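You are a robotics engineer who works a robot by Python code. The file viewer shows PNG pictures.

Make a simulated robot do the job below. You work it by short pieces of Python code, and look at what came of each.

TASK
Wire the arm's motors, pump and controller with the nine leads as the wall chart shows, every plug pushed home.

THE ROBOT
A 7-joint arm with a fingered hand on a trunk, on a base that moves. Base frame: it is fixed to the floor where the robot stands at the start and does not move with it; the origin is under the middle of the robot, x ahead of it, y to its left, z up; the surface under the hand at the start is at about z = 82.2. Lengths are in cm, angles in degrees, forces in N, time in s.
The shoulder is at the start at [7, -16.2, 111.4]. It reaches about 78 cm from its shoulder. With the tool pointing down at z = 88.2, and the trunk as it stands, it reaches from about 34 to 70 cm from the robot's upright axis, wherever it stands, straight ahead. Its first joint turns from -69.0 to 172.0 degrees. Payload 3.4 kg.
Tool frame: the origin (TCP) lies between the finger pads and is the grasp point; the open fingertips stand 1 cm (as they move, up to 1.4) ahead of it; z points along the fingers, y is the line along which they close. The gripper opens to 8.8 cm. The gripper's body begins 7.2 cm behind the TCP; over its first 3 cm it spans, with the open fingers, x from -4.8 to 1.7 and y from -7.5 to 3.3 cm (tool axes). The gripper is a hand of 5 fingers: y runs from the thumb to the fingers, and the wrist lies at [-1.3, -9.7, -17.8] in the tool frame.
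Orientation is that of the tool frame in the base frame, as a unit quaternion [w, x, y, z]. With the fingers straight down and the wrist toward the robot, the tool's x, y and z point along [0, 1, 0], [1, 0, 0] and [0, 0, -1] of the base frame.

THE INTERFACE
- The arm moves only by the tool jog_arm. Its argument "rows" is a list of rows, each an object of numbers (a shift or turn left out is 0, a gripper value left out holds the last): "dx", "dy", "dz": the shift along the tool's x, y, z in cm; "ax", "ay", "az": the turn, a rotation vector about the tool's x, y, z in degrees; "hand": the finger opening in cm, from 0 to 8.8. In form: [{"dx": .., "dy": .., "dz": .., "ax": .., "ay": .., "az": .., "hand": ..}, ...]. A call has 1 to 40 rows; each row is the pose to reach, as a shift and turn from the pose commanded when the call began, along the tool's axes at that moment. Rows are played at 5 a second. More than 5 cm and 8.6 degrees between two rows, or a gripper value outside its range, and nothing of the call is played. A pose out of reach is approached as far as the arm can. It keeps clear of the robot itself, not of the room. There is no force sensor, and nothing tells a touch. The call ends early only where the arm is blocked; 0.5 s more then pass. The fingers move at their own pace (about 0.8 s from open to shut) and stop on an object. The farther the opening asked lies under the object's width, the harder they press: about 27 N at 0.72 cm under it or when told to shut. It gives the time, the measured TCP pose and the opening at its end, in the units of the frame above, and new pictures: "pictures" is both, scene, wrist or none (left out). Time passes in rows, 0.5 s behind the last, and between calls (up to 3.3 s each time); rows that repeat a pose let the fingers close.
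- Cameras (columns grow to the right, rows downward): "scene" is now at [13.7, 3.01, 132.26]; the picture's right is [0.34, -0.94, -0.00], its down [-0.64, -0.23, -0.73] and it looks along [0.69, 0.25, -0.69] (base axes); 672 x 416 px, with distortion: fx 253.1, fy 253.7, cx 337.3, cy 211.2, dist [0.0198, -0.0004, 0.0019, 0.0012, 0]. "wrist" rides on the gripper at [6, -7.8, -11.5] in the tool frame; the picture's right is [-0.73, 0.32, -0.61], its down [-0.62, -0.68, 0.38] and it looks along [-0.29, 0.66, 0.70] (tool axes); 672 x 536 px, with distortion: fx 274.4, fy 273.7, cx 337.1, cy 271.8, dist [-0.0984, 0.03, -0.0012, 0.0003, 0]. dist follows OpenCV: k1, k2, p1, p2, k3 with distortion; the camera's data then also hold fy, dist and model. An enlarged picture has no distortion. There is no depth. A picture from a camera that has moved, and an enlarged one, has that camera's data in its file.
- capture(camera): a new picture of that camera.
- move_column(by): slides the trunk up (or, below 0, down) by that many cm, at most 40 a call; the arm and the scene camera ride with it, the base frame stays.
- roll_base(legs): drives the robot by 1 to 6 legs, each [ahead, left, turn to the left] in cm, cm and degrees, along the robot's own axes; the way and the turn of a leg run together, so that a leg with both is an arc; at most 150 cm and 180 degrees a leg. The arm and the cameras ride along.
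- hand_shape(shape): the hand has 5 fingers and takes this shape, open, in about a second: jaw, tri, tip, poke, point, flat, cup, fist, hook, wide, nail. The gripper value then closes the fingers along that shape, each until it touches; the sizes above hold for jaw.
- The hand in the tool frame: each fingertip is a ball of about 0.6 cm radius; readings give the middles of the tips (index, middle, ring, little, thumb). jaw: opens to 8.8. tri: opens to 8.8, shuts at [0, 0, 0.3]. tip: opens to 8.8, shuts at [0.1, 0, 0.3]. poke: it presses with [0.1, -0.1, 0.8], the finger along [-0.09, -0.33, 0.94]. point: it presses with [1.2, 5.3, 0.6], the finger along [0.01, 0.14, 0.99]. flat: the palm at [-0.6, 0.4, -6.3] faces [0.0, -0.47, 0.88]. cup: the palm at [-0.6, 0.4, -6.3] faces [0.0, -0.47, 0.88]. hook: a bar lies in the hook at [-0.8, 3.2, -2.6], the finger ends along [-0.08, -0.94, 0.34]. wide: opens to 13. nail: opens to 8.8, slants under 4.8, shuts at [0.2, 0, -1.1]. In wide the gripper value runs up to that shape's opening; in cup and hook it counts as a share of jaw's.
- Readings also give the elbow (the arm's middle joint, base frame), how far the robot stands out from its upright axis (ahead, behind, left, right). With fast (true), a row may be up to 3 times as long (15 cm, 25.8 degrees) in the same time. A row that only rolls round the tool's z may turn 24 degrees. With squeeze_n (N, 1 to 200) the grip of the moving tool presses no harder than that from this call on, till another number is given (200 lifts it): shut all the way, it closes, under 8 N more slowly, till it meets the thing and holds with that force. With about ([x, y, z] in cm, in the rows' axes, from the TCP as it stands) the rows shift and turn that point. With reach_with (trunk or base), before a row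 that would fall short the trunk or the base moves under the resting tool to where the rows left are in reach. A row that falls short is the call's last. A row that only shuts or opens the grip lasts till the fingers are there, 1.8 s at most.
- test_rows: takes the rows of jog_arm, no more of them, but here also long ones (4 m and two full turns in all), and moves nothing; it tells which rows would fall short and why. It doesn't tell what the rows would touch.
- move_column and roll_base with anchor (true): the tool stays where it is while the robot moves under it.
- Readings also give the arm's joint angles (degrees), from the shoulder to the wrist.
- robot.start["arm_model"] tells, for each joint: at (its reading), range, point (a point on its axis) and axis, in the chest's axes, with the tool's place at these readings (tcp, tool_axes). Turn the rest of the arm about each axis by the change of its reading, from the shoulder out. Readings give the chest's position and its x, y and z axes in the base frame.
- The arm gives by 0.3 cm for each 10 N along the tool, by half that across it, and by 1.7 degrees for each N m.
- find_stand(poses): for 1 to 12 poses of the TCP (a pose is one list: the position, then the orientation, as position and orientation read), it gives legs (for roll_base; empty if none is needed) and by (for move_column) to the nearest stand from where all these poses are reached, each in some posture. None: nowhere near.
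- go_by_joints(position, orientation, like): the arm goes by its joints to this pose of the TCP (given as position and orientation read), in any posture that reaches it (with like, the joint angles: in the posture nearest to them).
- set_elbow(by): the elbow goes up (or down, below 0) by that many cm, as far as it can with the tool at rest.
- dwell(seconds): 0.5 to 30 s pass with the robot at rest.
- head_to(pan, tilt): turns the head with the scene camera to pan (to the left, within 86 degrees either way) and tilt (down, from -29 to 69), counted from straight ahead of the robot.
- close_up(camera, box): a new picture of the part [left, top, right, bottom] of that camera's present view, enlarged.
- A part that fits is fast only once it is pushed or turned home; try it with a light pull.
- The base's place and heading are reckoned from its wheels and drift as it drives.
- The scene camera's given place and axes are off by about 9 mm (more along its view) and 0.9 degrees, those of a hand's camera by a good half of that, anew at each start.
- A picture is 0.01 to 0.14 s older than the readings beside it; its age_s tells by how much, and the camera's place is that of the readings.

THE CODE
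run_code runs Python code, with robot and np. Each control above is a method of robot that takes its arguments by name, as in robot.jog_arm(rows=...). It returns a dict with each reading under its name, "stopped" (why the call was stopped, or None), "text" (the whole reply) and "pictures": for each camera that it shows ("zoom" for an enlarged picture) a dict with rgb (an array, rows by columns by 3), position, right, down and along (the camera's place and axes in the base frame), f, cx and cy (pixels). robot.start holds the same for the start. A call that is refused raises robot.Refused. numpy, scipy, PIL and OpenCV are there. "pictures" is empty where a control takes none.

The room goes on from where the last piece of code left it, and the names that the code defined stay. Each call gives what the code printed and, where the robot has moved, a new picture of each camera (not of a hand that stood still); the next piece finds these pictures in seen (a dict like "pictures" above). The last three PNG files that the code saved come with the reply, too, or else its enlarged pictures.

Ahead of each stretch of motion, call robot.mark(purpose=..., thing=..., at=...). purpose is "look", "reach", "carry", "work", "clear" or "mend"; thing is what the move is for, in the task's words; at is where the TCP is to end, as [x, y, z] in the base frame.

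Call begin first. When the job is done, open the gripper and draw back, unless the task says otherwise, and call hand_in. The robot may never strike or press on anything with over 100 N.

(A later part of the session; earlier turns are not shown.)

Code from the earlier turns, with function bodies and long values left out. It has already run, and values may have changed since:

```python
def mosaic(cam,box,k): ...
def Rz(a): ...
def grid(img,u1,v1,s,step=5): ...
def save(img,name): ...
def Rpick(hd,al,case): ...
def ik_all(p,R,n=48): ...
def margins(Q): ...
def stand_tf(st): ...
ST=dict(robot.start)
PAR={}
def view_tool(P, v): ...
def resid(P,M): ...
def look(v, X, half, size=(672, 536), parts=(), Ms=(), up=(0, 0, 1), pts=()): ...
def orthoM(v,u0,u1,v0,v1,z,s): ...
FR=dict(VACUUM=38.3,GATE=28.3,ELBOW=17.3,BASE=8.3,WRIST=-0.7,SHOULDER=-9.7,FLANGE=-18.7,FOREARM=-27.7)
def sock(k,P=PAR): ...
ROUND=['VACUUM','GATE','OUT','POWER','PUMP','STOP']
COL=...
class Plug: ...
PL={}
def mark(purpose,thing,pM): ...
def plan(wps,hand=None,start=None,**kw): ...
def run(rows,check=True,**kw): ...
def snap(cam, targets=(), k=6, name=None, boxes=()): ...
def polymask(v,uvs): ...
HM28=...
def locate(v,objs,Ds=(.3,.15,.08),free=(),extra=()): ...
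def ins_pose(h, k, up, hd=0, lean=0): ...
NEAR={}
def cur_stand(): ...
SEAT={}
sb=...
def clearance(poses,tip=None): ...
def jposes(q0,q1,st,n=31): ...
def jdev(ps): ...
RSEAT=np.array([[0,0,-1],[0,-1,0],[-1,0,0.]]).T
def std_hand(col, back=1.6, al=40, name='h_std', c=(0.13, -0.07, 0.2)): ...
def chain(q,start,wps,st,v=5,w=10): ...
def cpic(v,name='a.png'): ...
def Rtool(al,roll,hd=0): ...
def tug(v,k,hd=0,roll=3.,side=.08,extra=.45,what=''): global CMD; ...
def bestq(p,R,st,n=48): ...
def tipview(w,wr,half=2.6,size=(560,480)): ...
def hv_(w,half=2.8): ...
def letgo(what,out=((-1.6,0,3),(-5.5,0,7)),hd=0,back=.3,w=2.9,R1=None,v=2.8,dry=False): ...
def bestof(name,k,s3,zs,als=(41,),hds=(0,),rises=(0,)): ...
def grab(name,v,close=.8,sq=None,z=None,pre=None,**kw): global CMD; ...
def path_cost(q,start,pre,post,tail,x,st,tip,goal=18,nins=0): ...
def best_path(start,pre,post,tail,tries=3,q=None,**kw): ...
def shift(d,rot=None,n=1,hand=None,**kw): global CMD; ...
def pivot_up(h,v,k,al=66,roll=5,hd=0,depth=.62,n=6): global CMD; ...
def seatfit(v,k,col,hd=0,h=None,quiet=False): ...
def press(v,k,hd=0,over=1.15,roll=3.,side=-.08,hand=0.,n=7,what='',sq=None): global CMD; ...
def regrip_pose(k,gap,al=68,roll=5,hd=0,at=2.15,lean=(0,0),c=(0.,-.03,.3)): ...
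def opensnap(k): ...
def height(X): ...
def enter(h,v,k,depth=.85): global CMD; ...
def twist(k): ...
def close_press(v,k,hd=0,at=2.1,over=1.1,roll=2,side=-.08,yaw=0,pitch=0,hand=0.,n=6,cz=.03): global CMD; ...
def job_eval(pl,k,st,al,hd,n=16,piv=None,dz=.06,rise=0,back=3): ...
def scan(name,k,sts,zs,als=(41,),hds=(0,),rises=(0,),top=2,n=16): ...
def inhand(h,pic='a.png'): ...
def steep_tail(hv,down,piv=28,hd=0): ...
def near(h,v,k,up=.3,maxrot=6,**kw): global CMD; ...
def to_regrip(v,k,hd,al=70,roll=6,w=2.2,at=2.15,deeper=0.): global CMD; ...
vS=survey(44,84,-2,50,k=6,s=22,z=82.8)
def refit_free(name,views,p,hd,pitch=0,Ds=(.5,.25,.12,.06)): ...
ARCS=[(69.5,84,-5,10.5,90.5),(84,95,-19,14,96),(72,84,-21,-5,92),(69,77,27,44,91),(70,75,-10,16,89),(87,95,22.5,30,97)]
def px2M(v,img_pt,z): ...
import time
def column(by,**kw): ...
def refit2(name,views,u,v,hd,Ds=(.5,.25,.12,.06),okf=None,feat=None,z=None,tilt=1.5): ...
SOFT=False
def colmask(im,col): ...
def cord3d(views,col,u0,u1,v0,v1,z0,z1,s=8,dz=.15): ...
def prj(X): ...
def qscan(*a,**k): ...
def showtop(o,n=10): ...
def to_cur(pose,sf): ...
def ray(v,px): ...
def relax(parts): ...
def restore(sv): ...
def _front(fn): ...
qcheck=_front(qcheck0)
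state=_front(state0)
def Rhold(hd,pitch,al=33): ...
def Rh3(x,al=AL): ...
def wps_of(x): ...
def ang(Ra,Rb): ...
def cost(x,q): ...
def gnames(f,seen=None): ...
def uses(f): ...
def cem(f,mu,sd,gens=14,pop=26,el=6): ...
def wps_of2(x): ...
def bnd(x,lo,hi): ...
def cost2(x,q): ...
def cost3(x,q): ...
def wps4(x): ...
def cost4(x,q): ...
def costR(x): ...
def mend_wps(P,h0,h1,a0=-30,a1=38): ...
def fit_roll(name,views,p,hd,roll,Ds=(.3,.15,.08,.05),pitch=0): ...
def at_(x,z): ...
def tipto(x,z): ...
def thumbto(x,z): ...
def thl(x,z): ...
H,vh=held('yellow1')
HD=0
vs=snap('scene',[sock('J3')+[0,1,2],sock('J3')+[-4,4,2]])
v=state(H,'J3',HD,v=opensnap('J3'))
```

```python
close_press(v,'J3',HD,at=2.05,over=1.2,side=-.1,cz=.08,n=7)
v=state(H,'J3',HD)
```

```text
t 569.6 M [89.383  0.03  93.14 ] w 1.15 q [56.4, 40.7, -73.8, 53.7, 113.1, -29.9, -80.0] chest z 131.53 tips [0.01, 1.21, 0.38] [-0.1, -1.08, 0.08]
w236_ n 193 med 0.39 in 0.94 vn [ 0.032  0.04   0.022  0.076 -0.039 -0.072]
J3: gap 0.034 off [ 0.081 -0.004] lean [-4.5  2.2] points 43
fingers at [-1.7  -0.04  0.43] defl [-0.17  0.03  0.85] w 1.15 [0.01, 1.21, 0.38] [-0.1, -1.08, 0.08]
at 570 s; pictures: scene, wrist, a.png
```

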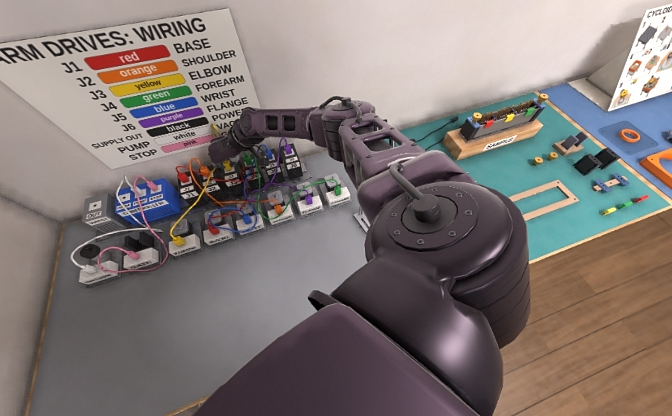

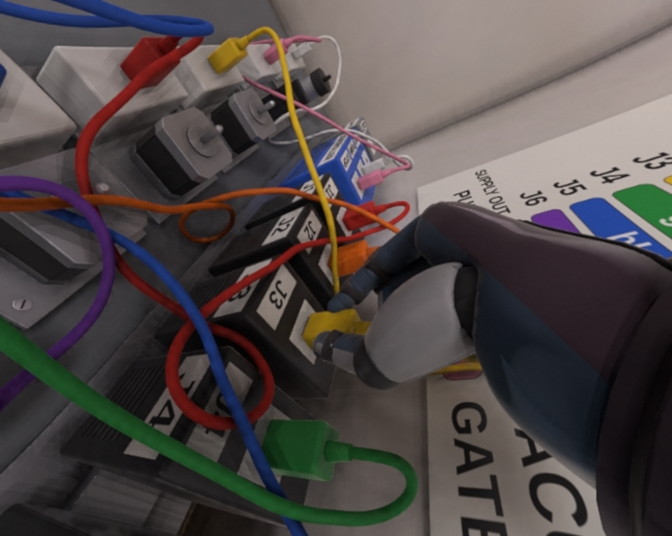

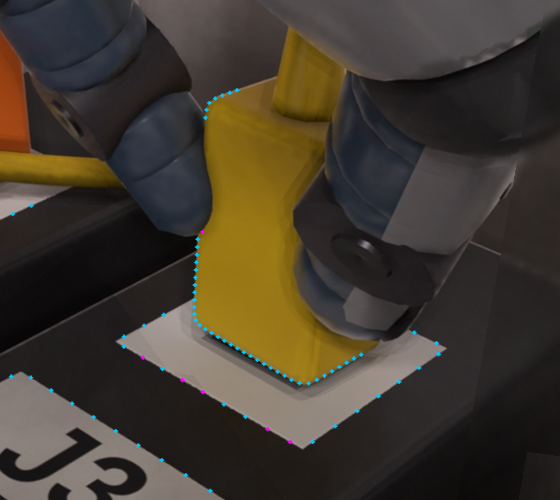

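```python
tug(v,'J3',HD,roll=2,side=.1,extra=.38,what='yellow')
v=state(H,'J3',HD)
```

```text
t 570.6 M [89.611  0.128 93.41 ] w 1.1 q [59.0, 41.4, -77.5, 55.8, 109.1, -30.2, -73.8] chest z 131.47 tips [0.12, 1.23, 0.25] [0.03, -1.24, 0.24]
w237_ n 196 med 0.37 in 0.92 vn [-0.015  0.124  0.025  0.066 -0.036 -0.031]
J3: gap 0.058 off [ 0.099 -0.003] lean [-5.7  1.3] points 46
fingers at [-1.84 -0.01  0.47] defl [-0.03 -0.01 -0.3 ] w 1.1 [0.12, 1.23, 0.25] [0.03, -1.24, 0.24]
at 571 s; pictures: scene, wrist, a.png
```

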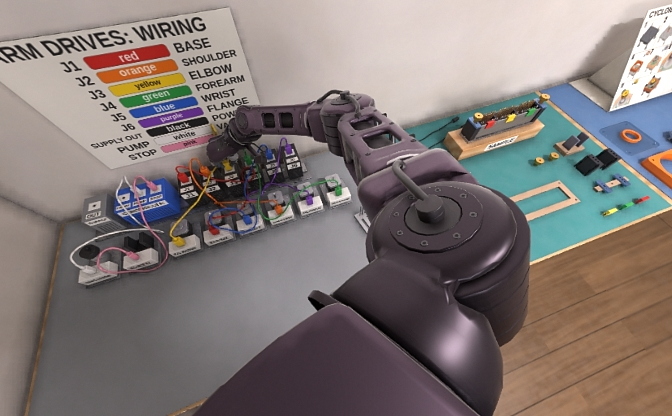

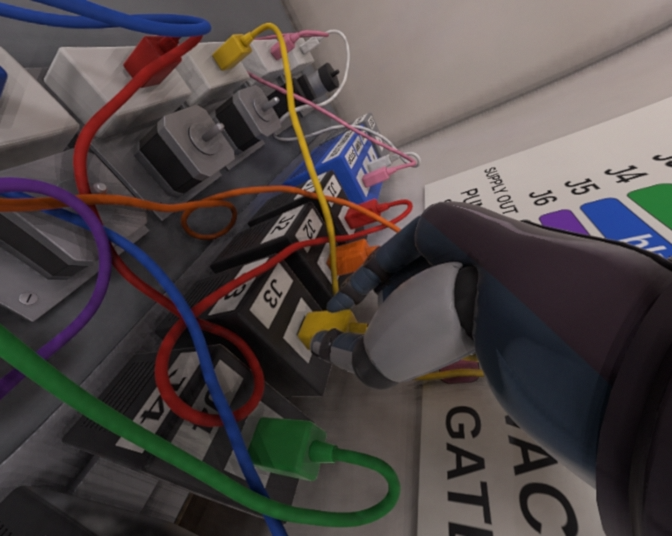

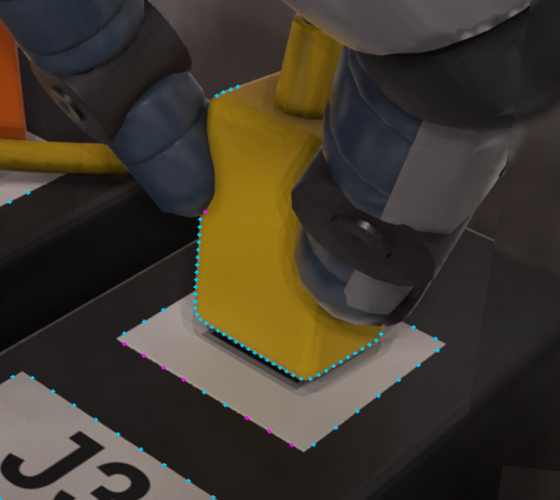

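```python
letgo('yellow plug in J3',out=((-1.3,0,2.5),(-3.5,0,4.5)),hd=0,w=2.9)
vv=opensnap('J3');vv['mask']=polymask(HM28);v=state(H,'J3',HD,v=vv)
```

```text
margin 40.0 [ 66.  50. -87.  76.  95. -26. -49.] every row is in reach
t 572.9 M [86.182  0.162 98.12 ] w 3.08 q [67.2, 50.7, -88.7, 76.9, 94.6, -25.1, -48.1] chest z 131.61 tips [0.04, 2.04, 0.25] [-0.11, -2.18, 0.22]
Traceback (most recent call last):
  File "code462", line 2, in <module>
    vv=opensnap('J3');vv['mask']=polymask(HM28);v=state(H,'J3',HD,v=vv)
                                 ~~~~~~~~^^^^^^
TypeError: polymask() missing 1 required positional argument: 'uvs'
at 573 s; pictures: scene, wrist, 1910_zoom.png, 1911_zoom.png, 1912_zoom.png
```

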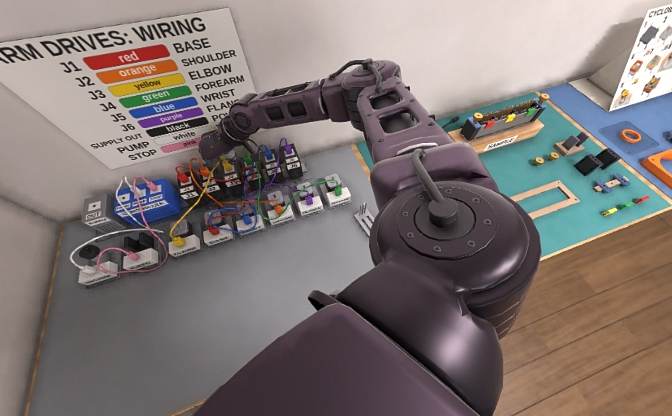

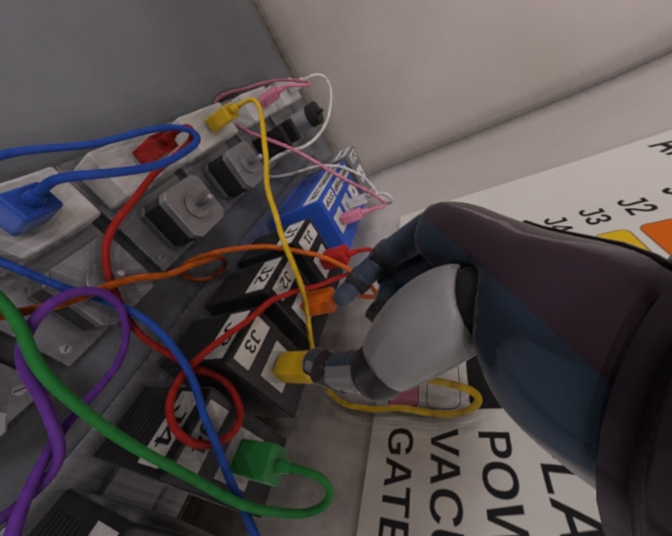

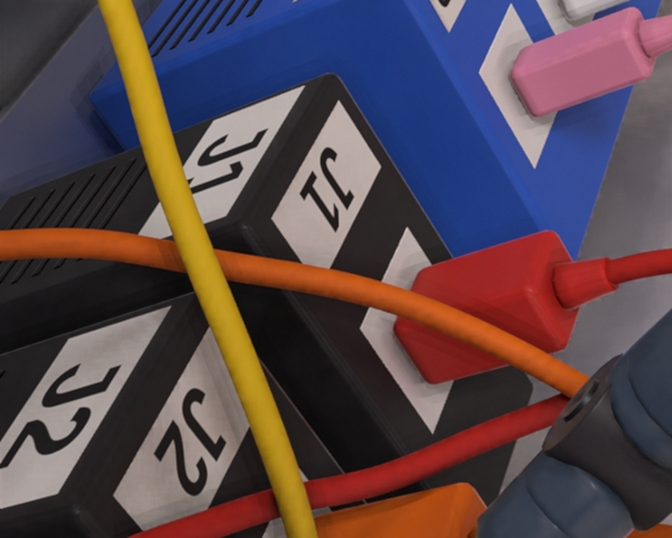

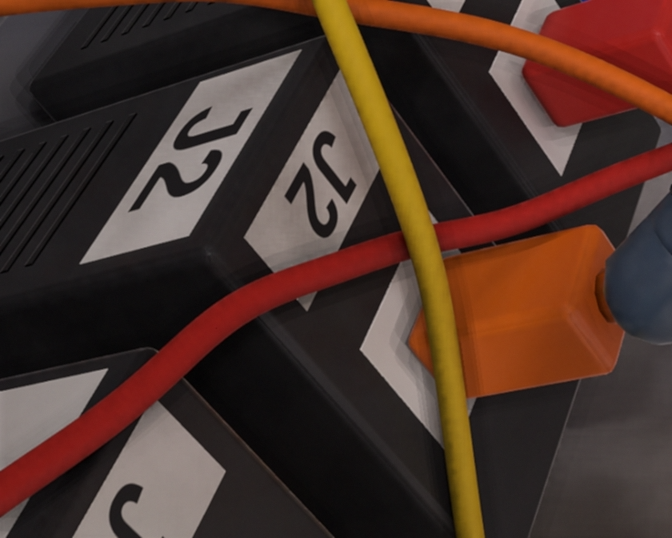

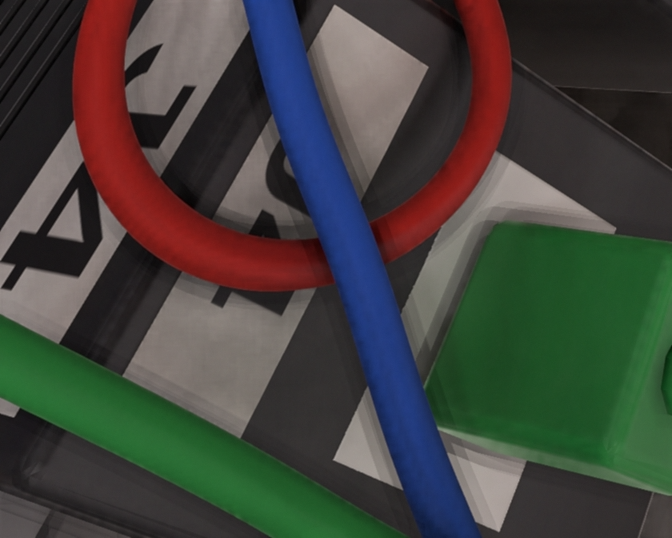

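```python
vv['mask']=polymask(vv,HM28);v=state(H,'J3',HD,v=vv)
vs=snap('scene',[sock('J3')+[0,0,1]]);save(look(vs,sock('J3')+[0,0,1.4],3.2,(560,500),parts=[SEAT['J3'].body]),'b.png')
```

```text
Traceback (most recent call last):
  File "code463", line 1, in <module>
    vv['mask']=polymask(vv,HM28);v=state(H,'J3',HD,v=vv)
                                   ~~~~~^^^^^^^^^^^^^^^^
  File "code401", line 6, in g_
    try: return fn(*a,**k)
                ~~^^^^^^^^
  File "code234", line 2, in state
    v=seatcheck(h,k,hd,**kw);p,Rp=h.local();P,RP=SEAT[k].local();v['lean']=np.degrees(RP[:2,0]);v['fing']=Rp.T@(tipsmid()-p)
  File "code28", line 10, in locate
    Ms=measure_all([(v,p) for p in objs],D);solve(Ms,['vn_'+v['name']]+list(free),c=1.5,it=3,extra=extra)
cv2.error: OpenCV(4.12.0) /io/opencv/modules/imgproc/src/geometry.cpp:105: error: (-215:Assertion failed) total >= 0 && (depth == CV_32S || depth == CV_32F) in function 'pointPolygonTest'
at 573 s; pictures: none, as the robot has not moved
```

```python
vv['mask']=[polymask(vv,HM28)];v=state(H,'J3',HD,v=vv)
vs=snap('scene',[sock('J3')+[0,0,1]]);save(look(vs,sock('J3')+[0,0,1.4],3.2,(560,500),parts=[SEAT['J3'].body]),'b.png')
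```

```text
w238_ n 253 med 0.27 in 0.98 vn [-0.042  0.048 -0.089  0.034 -0.02  -0.072]
J3: gap 0.151 off [ 0.003 -0.038] lean [-1.8  1.7] points 77
fingers at [-6.28 -0.13  3.71] defl [-3.46  0.02  4.26] w 3.08 [0.04, 2.04, 0.25] [-0.11, -2.18, 0.22]
at 573 s; pictures: a.png, b.png
```

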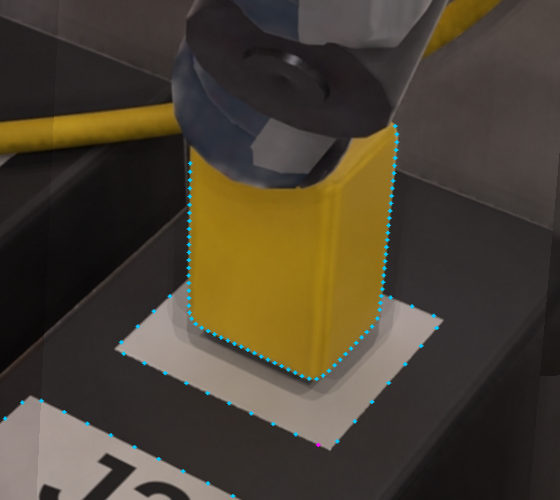

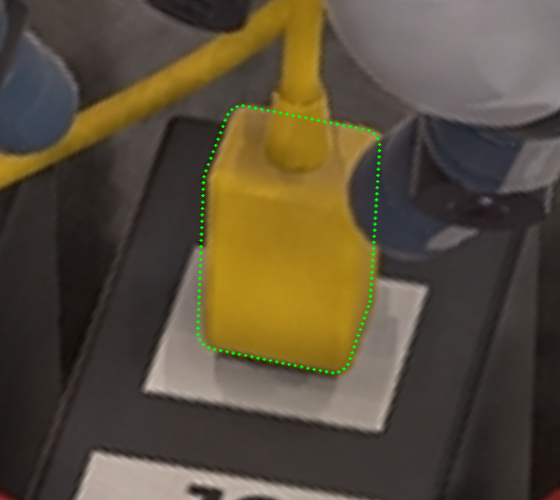

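```python
s=view_tool(PAR,v);tg=regrip_pose('J3',v['gap'],66,6,0,2.1,v['lean'])
rows=plan([(tg[0]+[-1.2,0,2.2],tg[1]),tg],start=s,v=1.6,blend=.5);rows[0]['hand']=2.6
mark('work','press yellow plug home in J3',tg[0]);run(rows,squeeze_n=22);CMD=tg
v=state(H,'J3',HD,v=opensnap('J3'))
```

```text
t 574.4 M [89.732  0.112 93.81 ] w 2.73 q [59.1, 43.2, -79.8, 60.0, 105.3, -24.7, -70.4] chest z 131.62 tips [0.02, 1.92, 0.31] [-0.01, -2.02, 0.15]
w240_ n 207 med 0.36 in 0.89 vn [ 0.022  0.092 -0.013  0.042 -0.019 -0.107]
J3: gap 0.111 off [ 0.027 -0.025] lean [-2.2  1.5] points 74
fingers at [-2.23  0.07  0.08] defl [ 0.03 -0.05  0.03] w 2.73 [0.02, 1.92, 0.31] [-0.01, -2.02, 0.15]
at 574 s; pictures: scene, wrist, a.png
```

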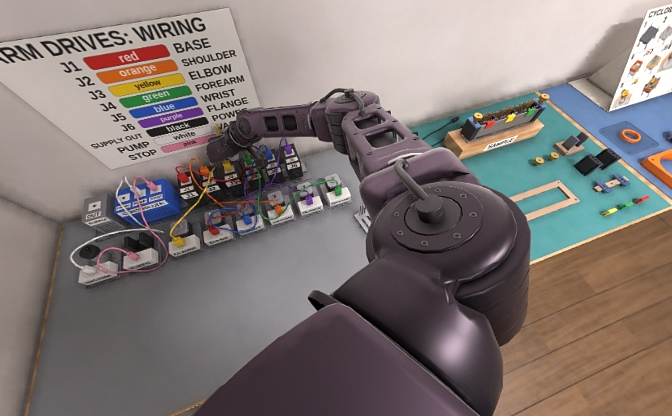

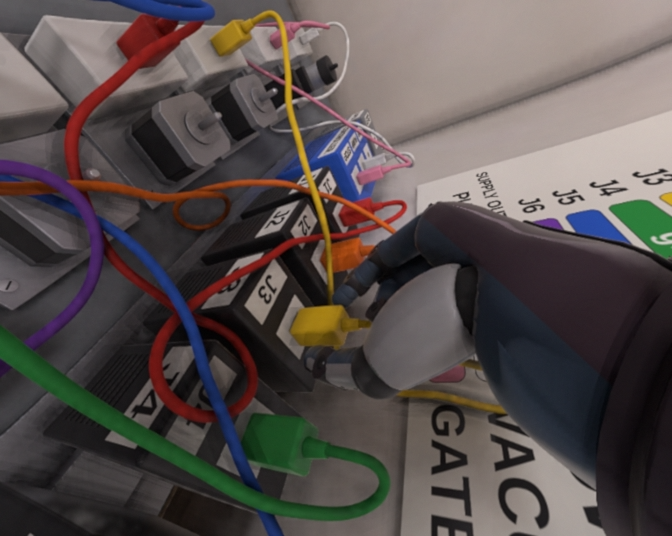

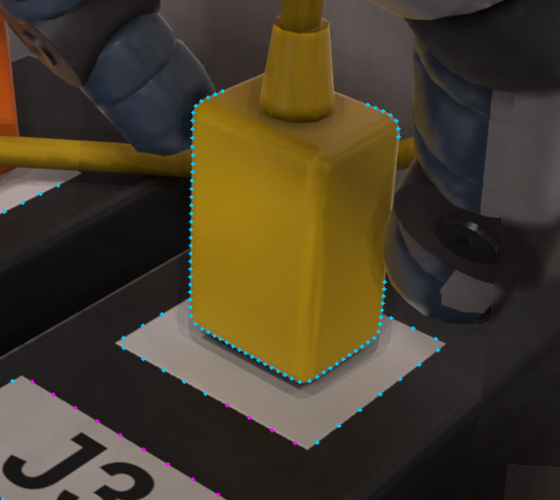

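```python
close_press(v,'J3',HD,at=2.15,over=1.25,side=-.1,cz=-.03,pitch=3,n=5)
v=state(H,'J3',HD)
```

```text
t 577.1 M [89.525  0.29  93.22 ] w 0.99 q [56.4, 40.8, -73.9, 54.4, 111.5, -28.8, -78.3] chest z 131.58 tips [0.01, 1.14, 0.37] [-0.26, -1.07, 0.17]
w241_ n 202 med 0.33 in 0.94 vn [ 0.03  -0.061  0.057  0.013 -0.034 -0.079]
J3: gap -0.044 off [0.034 0.032] lean [-0.1  0.3] points 56
fingers at [-1.92  0.03 -0.02] defl [-0.12  0.01  0.96] w 0.99 [0.01, 1.14, 0.37] [-0.26, -1.07, 0.17]
at 577 s; pictures: scene, wrist, a.png
```

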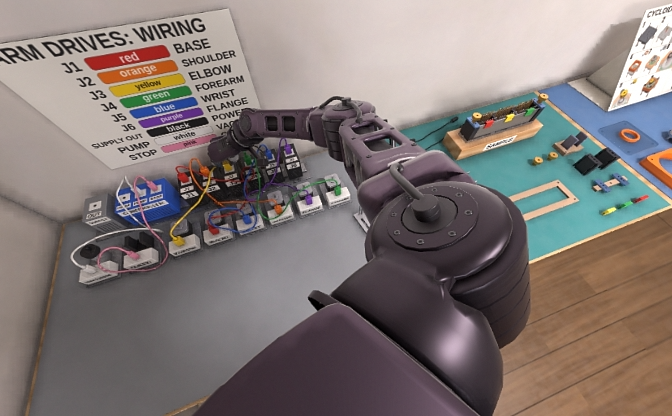

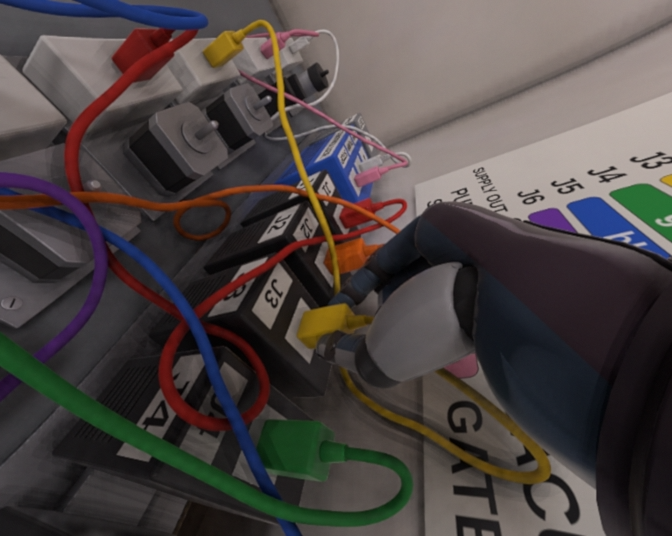

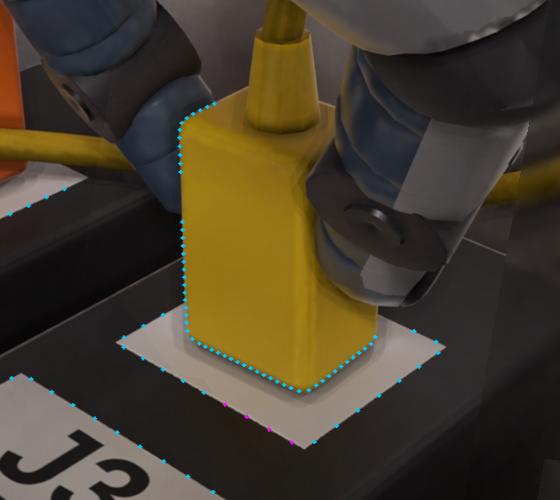

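```python
tug(v,'J3',HD,roll=2,side=.1,extra=.38,what='yellow')
v=state(H,'J3',HD)
```

```text
t 578.2 M [89.61   0.191 93.64 ] w 0.93 q [58.8, 41.7, -77.2, 56.7, 107.5, -29.1, -72.5] chest z 131.43 tips [0.07, 1.2, 0.41] [-0.11, -1.11, 0.23]
w242_ n 193 med 0.36 in 0.94 vn [ 0.073 -0.022 -0.059  0.046 -0.093 -0.128]
J3: gap -0.024 off [0.023 0.02 ] lean [-0.3 -0. ] points 56
fingers at [-2.07 -0.03 -0.06] defl [-0.   -0.04 -0.31] w 0.93 [0.07, 1.2, 0.41] [-0.11, -1.11, 0.23]
at 578 s; pictures: scene, wrist, a.png
```

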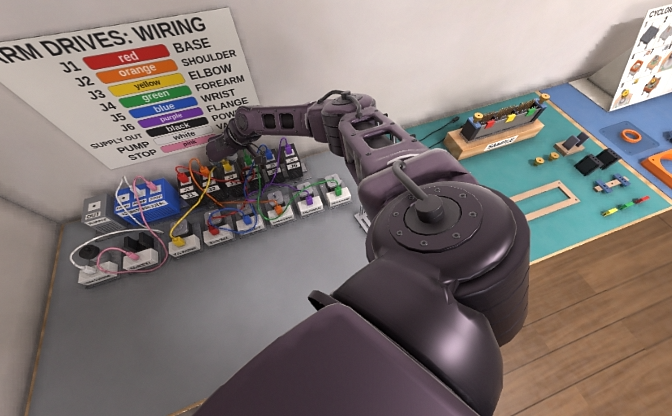

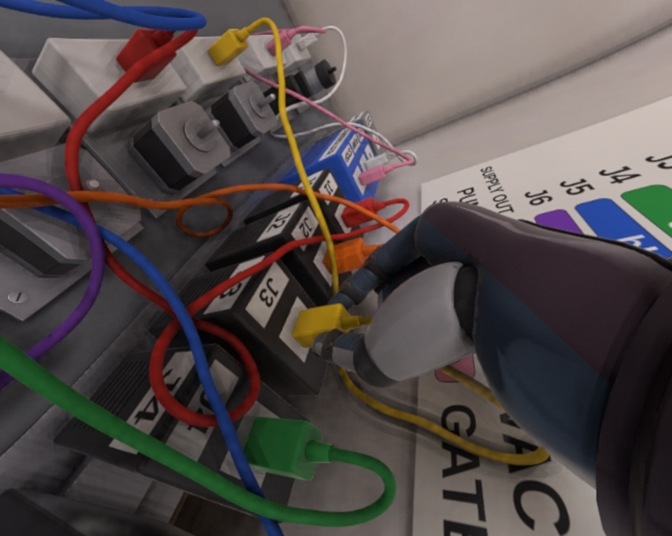

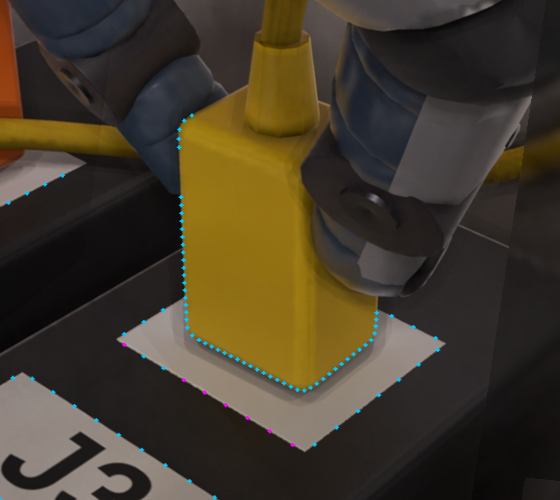

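```python
vb=snap('scene');vb['pics']+=mosaic('scene',(350,80,600,200),5)
im=orthoM(vb,60,100,-115,-40,82.7,12);save(grid(im,100,-40,12),'a.png')
save(look(vb,np.array([84,-82,86.]),17,(900,640)),'b.png')
print(sb.keys(),sb['stand'],len(sb['pics']),vS['stand'],len(vS['pics']))
im=orthoM(vS,36,100,-115,-25,82.7,10);save(grid(im,100,-25,10),'c.png')
```

```text
dict_keys(['name', 'cam', 'pics', 'stand', 'tcp', 'R', 'tips', 'o', 'Rc']) 1 8 3 8
at 578 s; pictures: a.png, b.png, c.png
```

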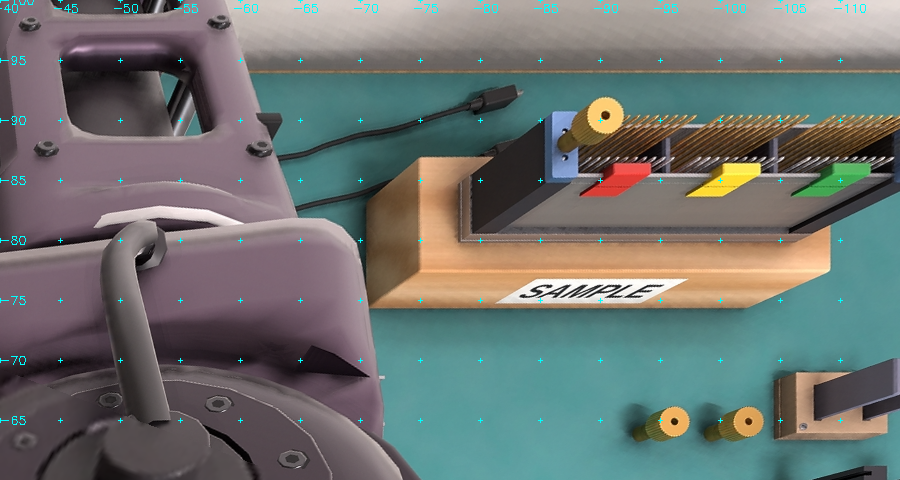

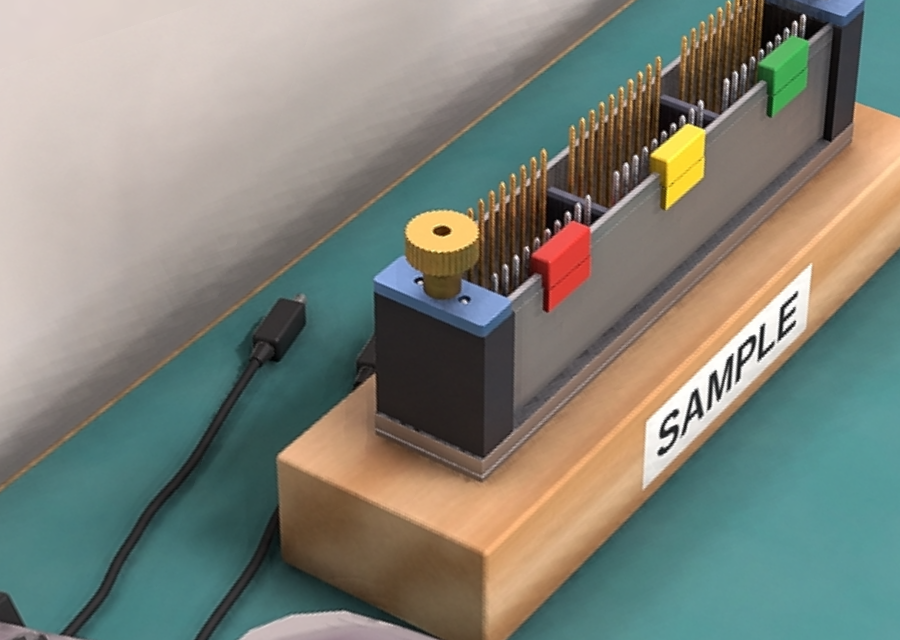

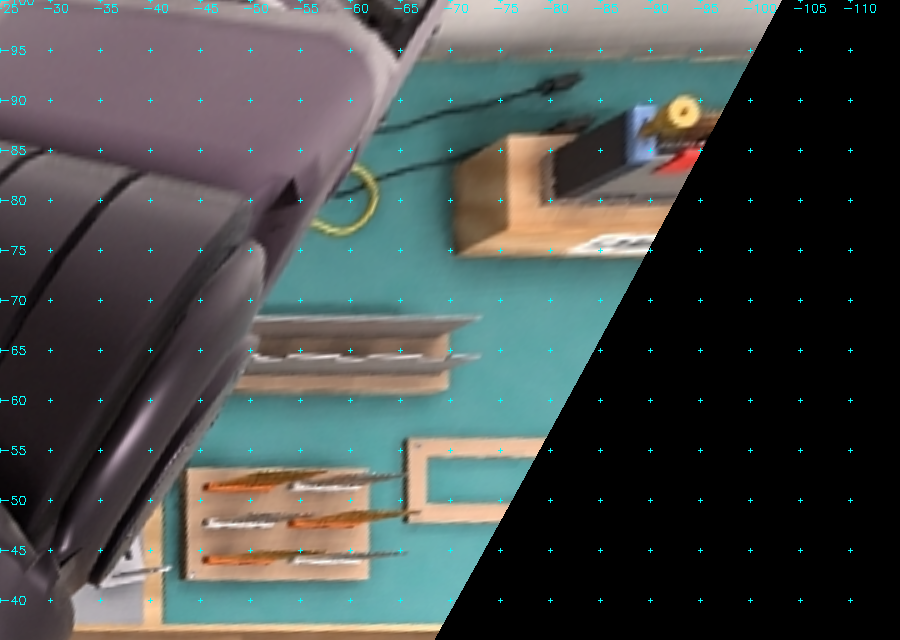

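```python
t0=time.time()
for s3_ in ((24,6,55),(24,14,55),(23,20,55),(24,14,40),(23,20,40),(23,20,70),(24,14,70)):
    out=[]
    for z in (128,132,136,140):
        row=[]
        for k in ('OUT','POWER'):
            hv=ins_pose(std_hand('pink',1.7,35,'h_nom'),k,1.6,0);row.append('%d/%d'%(bestq(*hv,s3_+(z,))[0],bestq(sock(k)+[0,0,1],Rtool(74,6,0),s3_+(z,))[0]))
        out.append('z%d %s'%(z,' '.join(row)))
    print(s3_,' | '.join(out))
print(time.time()-t0)
b1=look(vb,np.array([92,-81.5,82.8]),2.6,(600,480));save(b1,'a.png')
print(COL.keys() if hasattr(COL,'keys') else COL, ROUND, RSEAT, [ (p_.name) for p_ in NEAR['OUT']],[ (p_.name) for p_ in NEAR['POWER']])
```

```text
(24, 6, 55) z128 43/33 45/45 | z132 47/24 49/37 | z136 47/6 54/26 | z140 36/-99 48/7
(24, 14, 55) z128 46/46 44/52 | z132 49/39 50/45 | z136 54/28 58/36 | z140 50/11 56/22
(23, 20, 55) z128 47/48 44/50 | z132 53/40 50/43 | z136 59/30 58/33 | z140 53/14 56/18
(24, 14, 40) z128 47/34 50/43 | z132 50/24 53/35 | z136 49/6 57/24 | z140 38/-99 48/0
(23, 20, 40) z128 51/38 49/43 | z132 54/29 55/35 | z136 54/15 60/24 | z140 44/-99 50/0
(23, 20, 70) z128 43/39 42/51 | z132 35/44 36/43 | z136 46/34 36/34 | z140 51/20 43/19
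(24, 14, 70) z128 44/52 41/53 | z132 48/45 35/48 | z136 53/35 44/39 | z140 55/21 48/26
0.23114848136901855
dict_keys(['red', 'orange', 'yellow', 'green', 'blue', 'purple', 'pink']) ['VACUUM', 'GATE', 'OUT', 'POWER', 'PUMP', 'STOP'] [[ 0.  0. -1.]
 [ 0. -1.  0.]
 [-1.  0.  0.]] ['OUT.hole', 'OUT.plate', 'OUT.label'] ['POWER.hole', 'POWER.plate', 'POWER.label']
at 578 s; pictures: a.png
```

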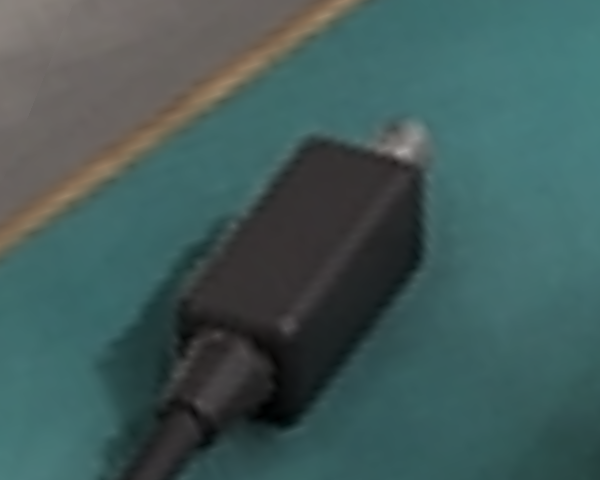

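```python
t0=time.time();S6=(24,12,55)
for (u_,v_) in ((58,8),(58,20),(58,32),(50,20),(50,32)):
    out=[]
    for h_ in (60,90,120,150,180,-150):
        PL['y_try']=Plug('y_try','pink',[u_,v_,82.81],Rz(np.radians(h_)))
        b_=max(qscan('y_try','OUT',[S6],(131.5,),als=(30,40),hds=(-10,10)),key=lambda x:x[0]);out.append('%d:%d(%d,%d)'%(h_,b_[0],b_[3],b_[4]))
    print((u_,v_),*out)
del PL['y_try'];print(time.time()-t0)
for z in (116,120,124,128,131.5):
    s_=cur_stand()[:3]+(z,);out=[]
    for P_,h_,al in (((85,-56,82.9),90,0),((86,-34,82.9),90,0),((85,-56,82.9),60,10),((86,-60,83),95,0),((86,-60,83),95,-20),((86,-60,83),95,15)):
        out.append(bestq(np.array(P_,float),Rpick(h_,al,'A'),s_)[0])
    print(z,out)
```

```text
(58, 8) 60:4(40,-10) 90:9(40,10) 120:16(40,10) 150:14(30,-10) 180:15(40,-10) -150:21(30,-10)
(58, 20) 60:10(40,-10) 90:14(40,-10) 120:20(40,10) 150:31(40,10) 180:26(40,-10) -150:22(30,-10)
(58, 32) 60:-12(40,-10) 90:13(40,-10) 120:24(40,-10) 150:28(40,-10) 180:29(40,-10) -150:24(30,10)
(50, 20) 60:9(40,-10) 90:10(40,-10) 120:11(40,10) 150:19(40,-10) 180:29(40,10) -150:29(40,-10)
(50, 32) 60:-13(40,-10) 90:10(40,-10) 120:17(40,-10) 150:24(40,-10) 180:28(40,-10) -150:30(40,-10)
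19.136752128601074
116 [32, 41, 42, -99, 31, -99]
120 [24, 47, 35, -99, 25, -99]
124 [10, 52, 26, -99, 12, -99]
128 [-99, 53, 10, -99, -99, -99]
131.5 [-99, 44, -99, -99, -99, -99]
at 578 s; pictures: none, as the robot has not moved
```

```python
letgo('yellow plug in J3',out=((-1.3,0,2.5),(-4.,-.5,6.)),hd=0,w=2.9)
vv=opensnap('J3');vv['mask']=[polymask(vv,HM28)];v=state(H,'J3',HD,v=vv)
```

```text
margin 40.0 [ 68.  53. -88.  81.  90. -26. -43.] every row is in reach
t 580.5 M [85.664 -0.16  99.39 ] w 3.15 q [69.2, 53.0, -90.0, 81.3, 89.9, -25.0, -42.1] chest z 131.63 tips [-0.04, 2.0, 0.31] [0.02, -2.21, 0.27]
w244_ n 257 med 0.23 in 0.99 vn [ 0.006  0.018  0.017 -0.04  -0.059 -0.049]
J3: gap 0.047 off [-0.023 -0.017] lean [0.5 0.1] points 87
fingers at [-7.96  0.33  3.92] defl [-4.07 -0.46  5.61] w 3.15 [-0.04, 2.0, 0.31] [0.02, -2.21, 0.27]
at 581 s; pictures: scene, wrist, a.png
```

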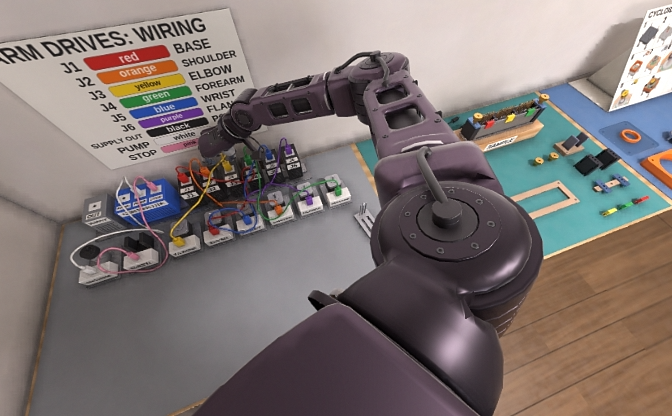

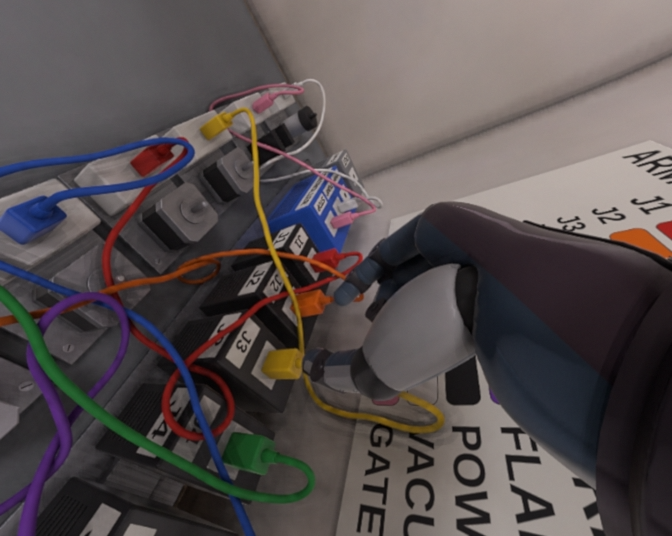

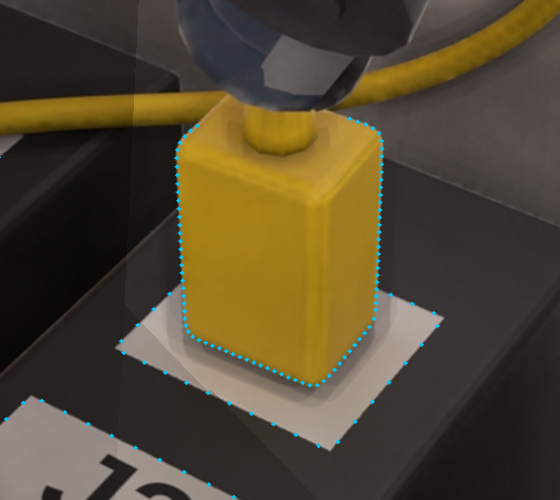

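```python
COLOF={'J1':'red','BASE':'red','J2':'orange','SHOULDER':'orange','J3':'yellow','ELBOW':'yellow','J4':'green','FOREARM':'green','J5':'blue','WRIST':'blue','J6':'purple','FLANGE':'purple','OUT':'black','POWER':'black','PUMP':'white','VACUUM':'white','STOP':'pink','GATE':'pink'}
AUD={}
def audit(cam,ks,name='a.png',cols=4,mask=True):
    global SOFT
    ims=[]
    for k in ks:
        s=sock(k);vv=snap(cam,[s+[0,0,1.2]]+([s+[-1.5,2.5,-1],s+[-1.5,-2.5,-1]] if k in FR and cam=='wrist' else []),k=6)
        if cam=='wrist' and mask: vv['mask']=[polymask(vv,HM28)]
        try:
            SOFT=COLOF[k]=='white';hd=twist(k) if k in ROUND else 0
            vv['hide']=[SEAT[k].body];Ms=locate(vv,NEAR[k],(.3,.12,.05));vv['hide']=[]
            old=SEAT[k];gp,Mb=seatfit(vv,k,COLOF[k],hd,quiet=True);p,R=SEAT[k].local();d=p-s
            o,dd=ray(vv,(336,250));r=s-o;rh=r[:2];g0=d[2]-(d[:2]@rh)/(rh@rh)*r[2]
            print('==',k,'gap %.3f centred %.3f'%(gp,g0),'off',d[:2].round(2),'lean',np.degrees(R[:2,0]).round(1),'dist %.0f elev %.0f'%(np.linalg.norm(r),np.degrees(np.arctan2(-r[2],np.linalg.norm(rh)))),'n',len(resid(PAR,Mb[0])));AUD.setdefault(k,[]).append((cam,round(gp,3),round(g0,3)))
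        except Exception as e: print(k,'fail',repr(e)[:80]);Ms=[];Mb=[]
        ims.append(np.array(look(vv,s+[0,0,.9],2.2,(330,330))))
    SOFT=False
    while len(ims)%cols: ims.append(np.zeros_like(ims[0]))
    save(np.vstack([np.hstack(ims[i:i+cols]) for i in range(0,len(ims),cols)]),name)
audit('wrist',['J3','J4','J2','J1','STOP','ELBOW','BASE','WRIST'])
```

```text
w245_ n 69 med 0.64 in 0.96 vn [ 0.002  0.002  0.026  0.006 -0.02  -0.006]
== J3 gap 0.043 centred 0.015 off [-0.02 -0.01] lean [0.3 0. ] dist 23 elev 44 n 87
w246_ n 28 med 0.35 in 0.93 vn [ 0.018  0.009  0.023  0.004 -0.013  0.002]
== J4 gap -0.001 centred 0.032 off [0.03 0.  ] lean [-0.3  0.3] dist 21 elev 48 n 81
w247_ n 59 med 0.16 in 0.90 vn [ 0.026  0.023 -0.006  0.004 -0.041  0.003]
== J2 gap 0.042 centred 0.064 off [0.02 0.02] lean [-0.8 -1.1] dist 26 elev 38 n 75
w248_ n 70 med 0.13 in 1.00 vn [ 0.017 -0.     0.014 -0.002 -0.024 -0.017]
== J1 gap 0.018 centred 0.037 off [0.01 0.03] lean [0.7 1.1] dist 30 elev 32 n 76
w249_ n 46 med 0.16 in 1.00 vn [ 0.017 -0.003  0.011 -0.001 -0.016 -0.017]
== STOP gap 0.040 centred 0.041 off [0. 0.] lean [0.6 0.6] dist 36 elev 26 n 77
w250_ n 25 med 0.16 in 0.84 vn [ 0.017 -0.002  0.014  0.012 -0.022 -0.009]
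== ELBOW gap 0.043 centred 0.066 off [-0.01  0.03] lean [-0.6  1.7] dist 34 elev 39 n 94
w251_ n 17 med 0.25 in 1.00 vn [-0.004  0.028 -0.006  0.016  0.012 -0.027]
== BASE gap 0.036 centred 0.049 off [-0.    0.01] lean [-0.8  2.1] dist 28 elev 51 n 79
w252_ n 14 med 0.08 in 1.00 vn [-0.002  0.017 -0.003  0.012  0.002 -0.007]
== WRIST gap 0.000 centred -0.010 off [-0.   -0.01] lean [0.2 1.2] dist 23 elev 69 n 72
at 581 s; pictures: a.png
```

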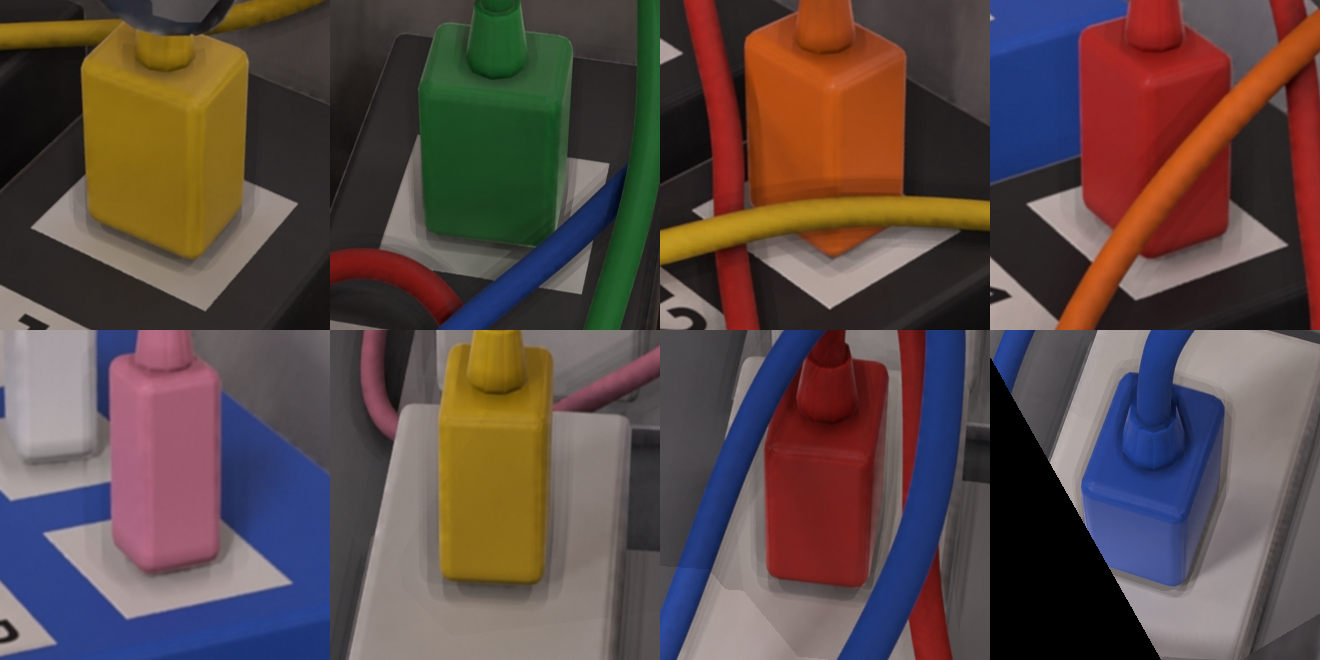

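```python
ARCS+=[(74,84,-103,-70,87),(76,81.5,-103,-73,96.5),(60,68,-72,-43,87),(41,54,-63,-43,90)]
st=cur_stand();Rs,o=stand_tf(st);ZC=118.5;stL=st[:3]+(ZC,);dzc=st[3]-ZC
R0=Rpick(90,-10,'A');R1=Rpick(90,12,'A');Rp2=Rpick(95,-18,'A')
p=np.array([83.6,-59.5,88.]);pc=p+[0,0,dzc]
Q,E=ik_all(Rs.T@(pc-o),Rs.T@R0,72);out=[]
for q_ in Q[margins(Q)>15]:
    wp=[(p-[0,0,5],R0),(np.array([84.5,-35,83]),R1),(np.array([84.5,-37,88]),R1),(np.array([84,-58,88]),Rp2),(np.array([86,-60,83]),Rp2),(np.array([85,-58,100]),Rp2)]
    Qs,m,ix,ps=chain(q_,(p,R0),wp,stL,5,10);jp=jposes(np.array(ST['joint angles']),q_,st)
    out.append((m.min(),q_.round(),Qs[ix[1]].round(),Qs[ix[4]].round(),clearance(jp).min().round(1),np.round(jdev(jp),1),clearance([wp[1]]).round(1)))
for o_x in sorted(out,key=lambda a:-a[0])[:12]: print(round(o_x[0]),*o_x[1:])
print(ST['joint angles'])
```

```text
16 [-38.  68.  41.  60.  73. -45. -15.] [-20.  62.  16.  88.  58. -44.  29.] [-15.  70.  12.  47.  76. -33. -25.] -6.7 [ 9.1 63.1  7.4] [-1.7]
16 [ 81.  48. 116.  60. 126.  59.  81.] [ 91.  24. 130.  88. 132.  62.  78.] [ 69.  50. 126.  47. 130.  48.  76.] -75.8 [ 68.7 195.7   0. ] [-1.7]
16 [ 81.  48. 116.  60. -54. -59. -99.] [  91.   24.  130.   88.  -48.  -62. -102.] [  69.   50.  126.   47.  -50.  -48. -104.] -86.0 [ 57.3 160.8   0. ] [-1.7]
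14 [ 84.  49. 118.  60. 123.  57.  79.] [ 93.  27. 133.  88. 130.  59.  75.] [ 72.  51. 129.  47. 126.  46.  74.] -75.3 [ 69.6 199.3   0. ] [-1.7]
14 [  84.   49.  118.   60.  -57.  -57. -101.] [  93.   27.  133.   88.  -50.  -59. -105.] [  72.   51.  129.   47.  -54.  -46. -106.] -85.4 [ 58.6 165.5   0. ] [-1.7]
12 [ 78.  47. 114.  60. 129.  61.  83.] [ 88.  22. 127.  88. 134.  65.  81.] [ 67.  48. 123.  47. 133.  49.  78.] -76.2 [ 67.7 192.1   0. ] [-1.7]
12 [ 78.  47. 114.  60. -51. -61. -97.] [ 88.  22. 127.  88. -46. -65. -99.] [  67.   48.  123.   47.  -47.  -49. -102.] -86.6 [ 55.9 156.3   0. ] [-1.7]
11 [-34.  67.  42.  60.  70. -48. -16.] [-18.  58.  19.  88.  56. -49.  25.] [-14.  67.  17.  47.  71. -36. -26.] -6.1 [ 8.7 62.8  6.5] [-1.7]
11 [ 87.  51. 120.  60. 120.  55.  77.] [ 96.  29. 136.  88. 128.  56.  72.] [ 74.  52. 132.  47. 123.  44.  72.] -74.8 [ 70.5 202.9   0. ] [-1.7]
11 [  87.   51.  120.   60.  -60.  -55. -103.] [  96.   29.  136.   88.  -52.  -56. -108.] [  74.   52.  132.   47.  -57.  -44. -108.] -84.8 [ 59.9 170.1   0. ] [-1.7]
11 [-42.  70.  41.  60.  77. -42. -14.] [-23.  67.  12.  88.  60. -39.  33.] [-17.  73.   6.  47.  82. -30. -23.] -7.6 [ 9.6 63.5  8.3] [-1.7]
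10 [ 19.  98. -71.  60. 143. -15. -34.] [ 18.  89. -56.  88.  58. -16.  62.] [ 22.  85. -68.  47. 128. -14. -35.] -7.9 [ 9.6 63.4  8.7] [-1.7]
[69.2, 53.0, -90.0, 81.3, 89.9, -25.0, -42.1]
at 581 s; pictures: none, as the robot has not moved
```

```python
t0=time.time();res=[]
def black_eval(stL,n=24):
    Rs,o=stand_tf(stL);Q,E=ik_all(Rs.T@(p-o),Rs.T@R0,n);best=(-99,None,None)
    for q_ in Q[margins(Q)>15] if len(Q) else []:
        wp=[(p-[0,0,5],R0),(np.array([84.5,-36,83]),R1),(np.array([84.5,-38,88]),R1),(np.array([84,-58,88]),Rp2),(np.array([86,-60,83]),Rp2),(np.array([85,-58,100]),Rp2)]
        Qs,m,ix,ps=chain(q_,(p,R0),wp,stL,8,14);mm=min(m.min(),Qs[:,3].min()-15)
        if mm>best[0]: best=(mm,q_.round(),Qs[ix[4]].round())
    return best
for s3_ in ((21.5,-24,31),(21.5,-32,31),(21,-40,31),(21.5,-32,45),(21,-42,45),(21,-42,55),(21,-50,55),(21.5,-28,15)):
    for z in (124,128,131.6):
        b_=black_eval(s3_+(z,));print(s3_,z,round(b_[0]),b_[1],b_[2])
print(time.time()-t0)
```

```text
(21.5, -24, 31) 124 23 [-39.  86.   3.  76.  55. -26.  43.] [  5.  73. -32.  62.  46. -27.  30.]
(21.5, -24, 31) 128 37 [  2.  82. -41.  70.  51. -21.  47.] [ 13.  68. -42.  52.  47. -22.  28.]
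(21.5, -24, 31) 131.6 24 [ 15.  77. -58.  63.  49. -17.  50.] [ 25.  62. -65.  39.  57. -12.  27.]
(21.5, -32, 31) 124 18 [ -5.  83. -25.  88.  40. -40.  58.] [  7.  69. -29.  75.  31. -42.  41.]
(21.5, -32, 31) 128 30 [  66.   81. -111.   82.   32.  -30.   78.] [  61.   69. -115.   66.   25.  -25.   83.]
(21.5, -32, 31) 131.6 34 [  53.   77. -102.   76.   27.  -26.   84.] [  49.   64. -105.   56.   23.  -22.   83.]
(21, -40, 31) 124 16 [  77.   79. -112.   93.   36.  -46.   77.] [  72.   68. -117.   80.   31.  -41.   79.]
(21, -40, 31) 128 20 [  63.   75. -103.   87.   31.  -42.   81.] [  60.   64. -107.   71.   27.  -38.   80.]
(21, -40, 31) 131.6 23 [ 55.  71. -99.  81.  27. -39.  85.] [  52.   59. -103.   62.   25.  -34.   81.]
(21.5, -32, 45) 124 32 [  47.  101. -101.   89.   29.  -23.   89.] [  56.   90. -115.   76.   19.  -23.   94.]
(21.5, -32, 45) 128 27 [-26.  97. -44.  83.   1. -19. 130.] [-17.  79. -33.  68.  22. -24.  79.]
(21.5, -32, 45) 131.6 19 [-38.  87. -23.  76.  11. -20. 109.] [-12.  70. -31.  58.  23. -22.  67.]
(21, -42, 45) 124 21 [ 36.  95. -80.  98.  31. -41.  89.] [ 38.  84. -85.  85.  26. -41.  83.]
(21, -42, 45) 128 26 [ 29.  89. -78.  92.  26. -39.  95.] [ 32.  78. -82.  77.  22. -38.  87.]
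(21, -42, 45) 131.6 31 [-17.  78. -24.  86.  24. -40.  83.] [ -2.  64. -31.  68.  19. -40.  65.]
(21, -42, 55) 124 27 [  53.  105. -106.   98.   26.  -34.   99.] [  60.   93. -119.   85.   21.  -34.  100.]
(21, -42, 55) 128 30 [ -5.  98. -64.  92.  10. -30. 128.] [ -0.  85. -63.  77.  16. -32. 105.]
(21, -42, 55) 131.6 16 [ 55.  23. 122.  86. -21. -55. -88.] [ 47.  24. 123.  69. -17. -41. -91.]
(21, -50, 55) 124 23 [-13. 102. -44. 102.  27. -41. 113.] [-10.  86. -38.  89.  27. -48.  89.]
(21, -50, 55) 128 20 [ 60.   9. 111.  97. -25. -56. -76.] [ 53.  11. 112.  82. -23. -42. -78.]
(21, -50, 55) 131.6 27 [  4.  86. -58.  90.  21. -43. 107.] [ 10.  73. -60.  73.  20. -42.  92.]
(21.5, -28, 15) 124 28 [  76.   67. -108.   78.   48.  -34.   54.] [  69.   57. -110.   62.   43.  -28.   54.]
(21.5, -28, 15) 128 32 [  67.   64. -104.   71.   44.  -30.   57.] [  61.   52. -106.   52.   42.  -23.   53.]
(21.5, -28, 15) 131.6 24 [  61.   59. -102.   64.   42.  -26.   58.] [  56.   45. -106.   39.   47.  -17.   49.]
9.250563621520996
at 581 s; pictures: none, as the robot has not moved
```

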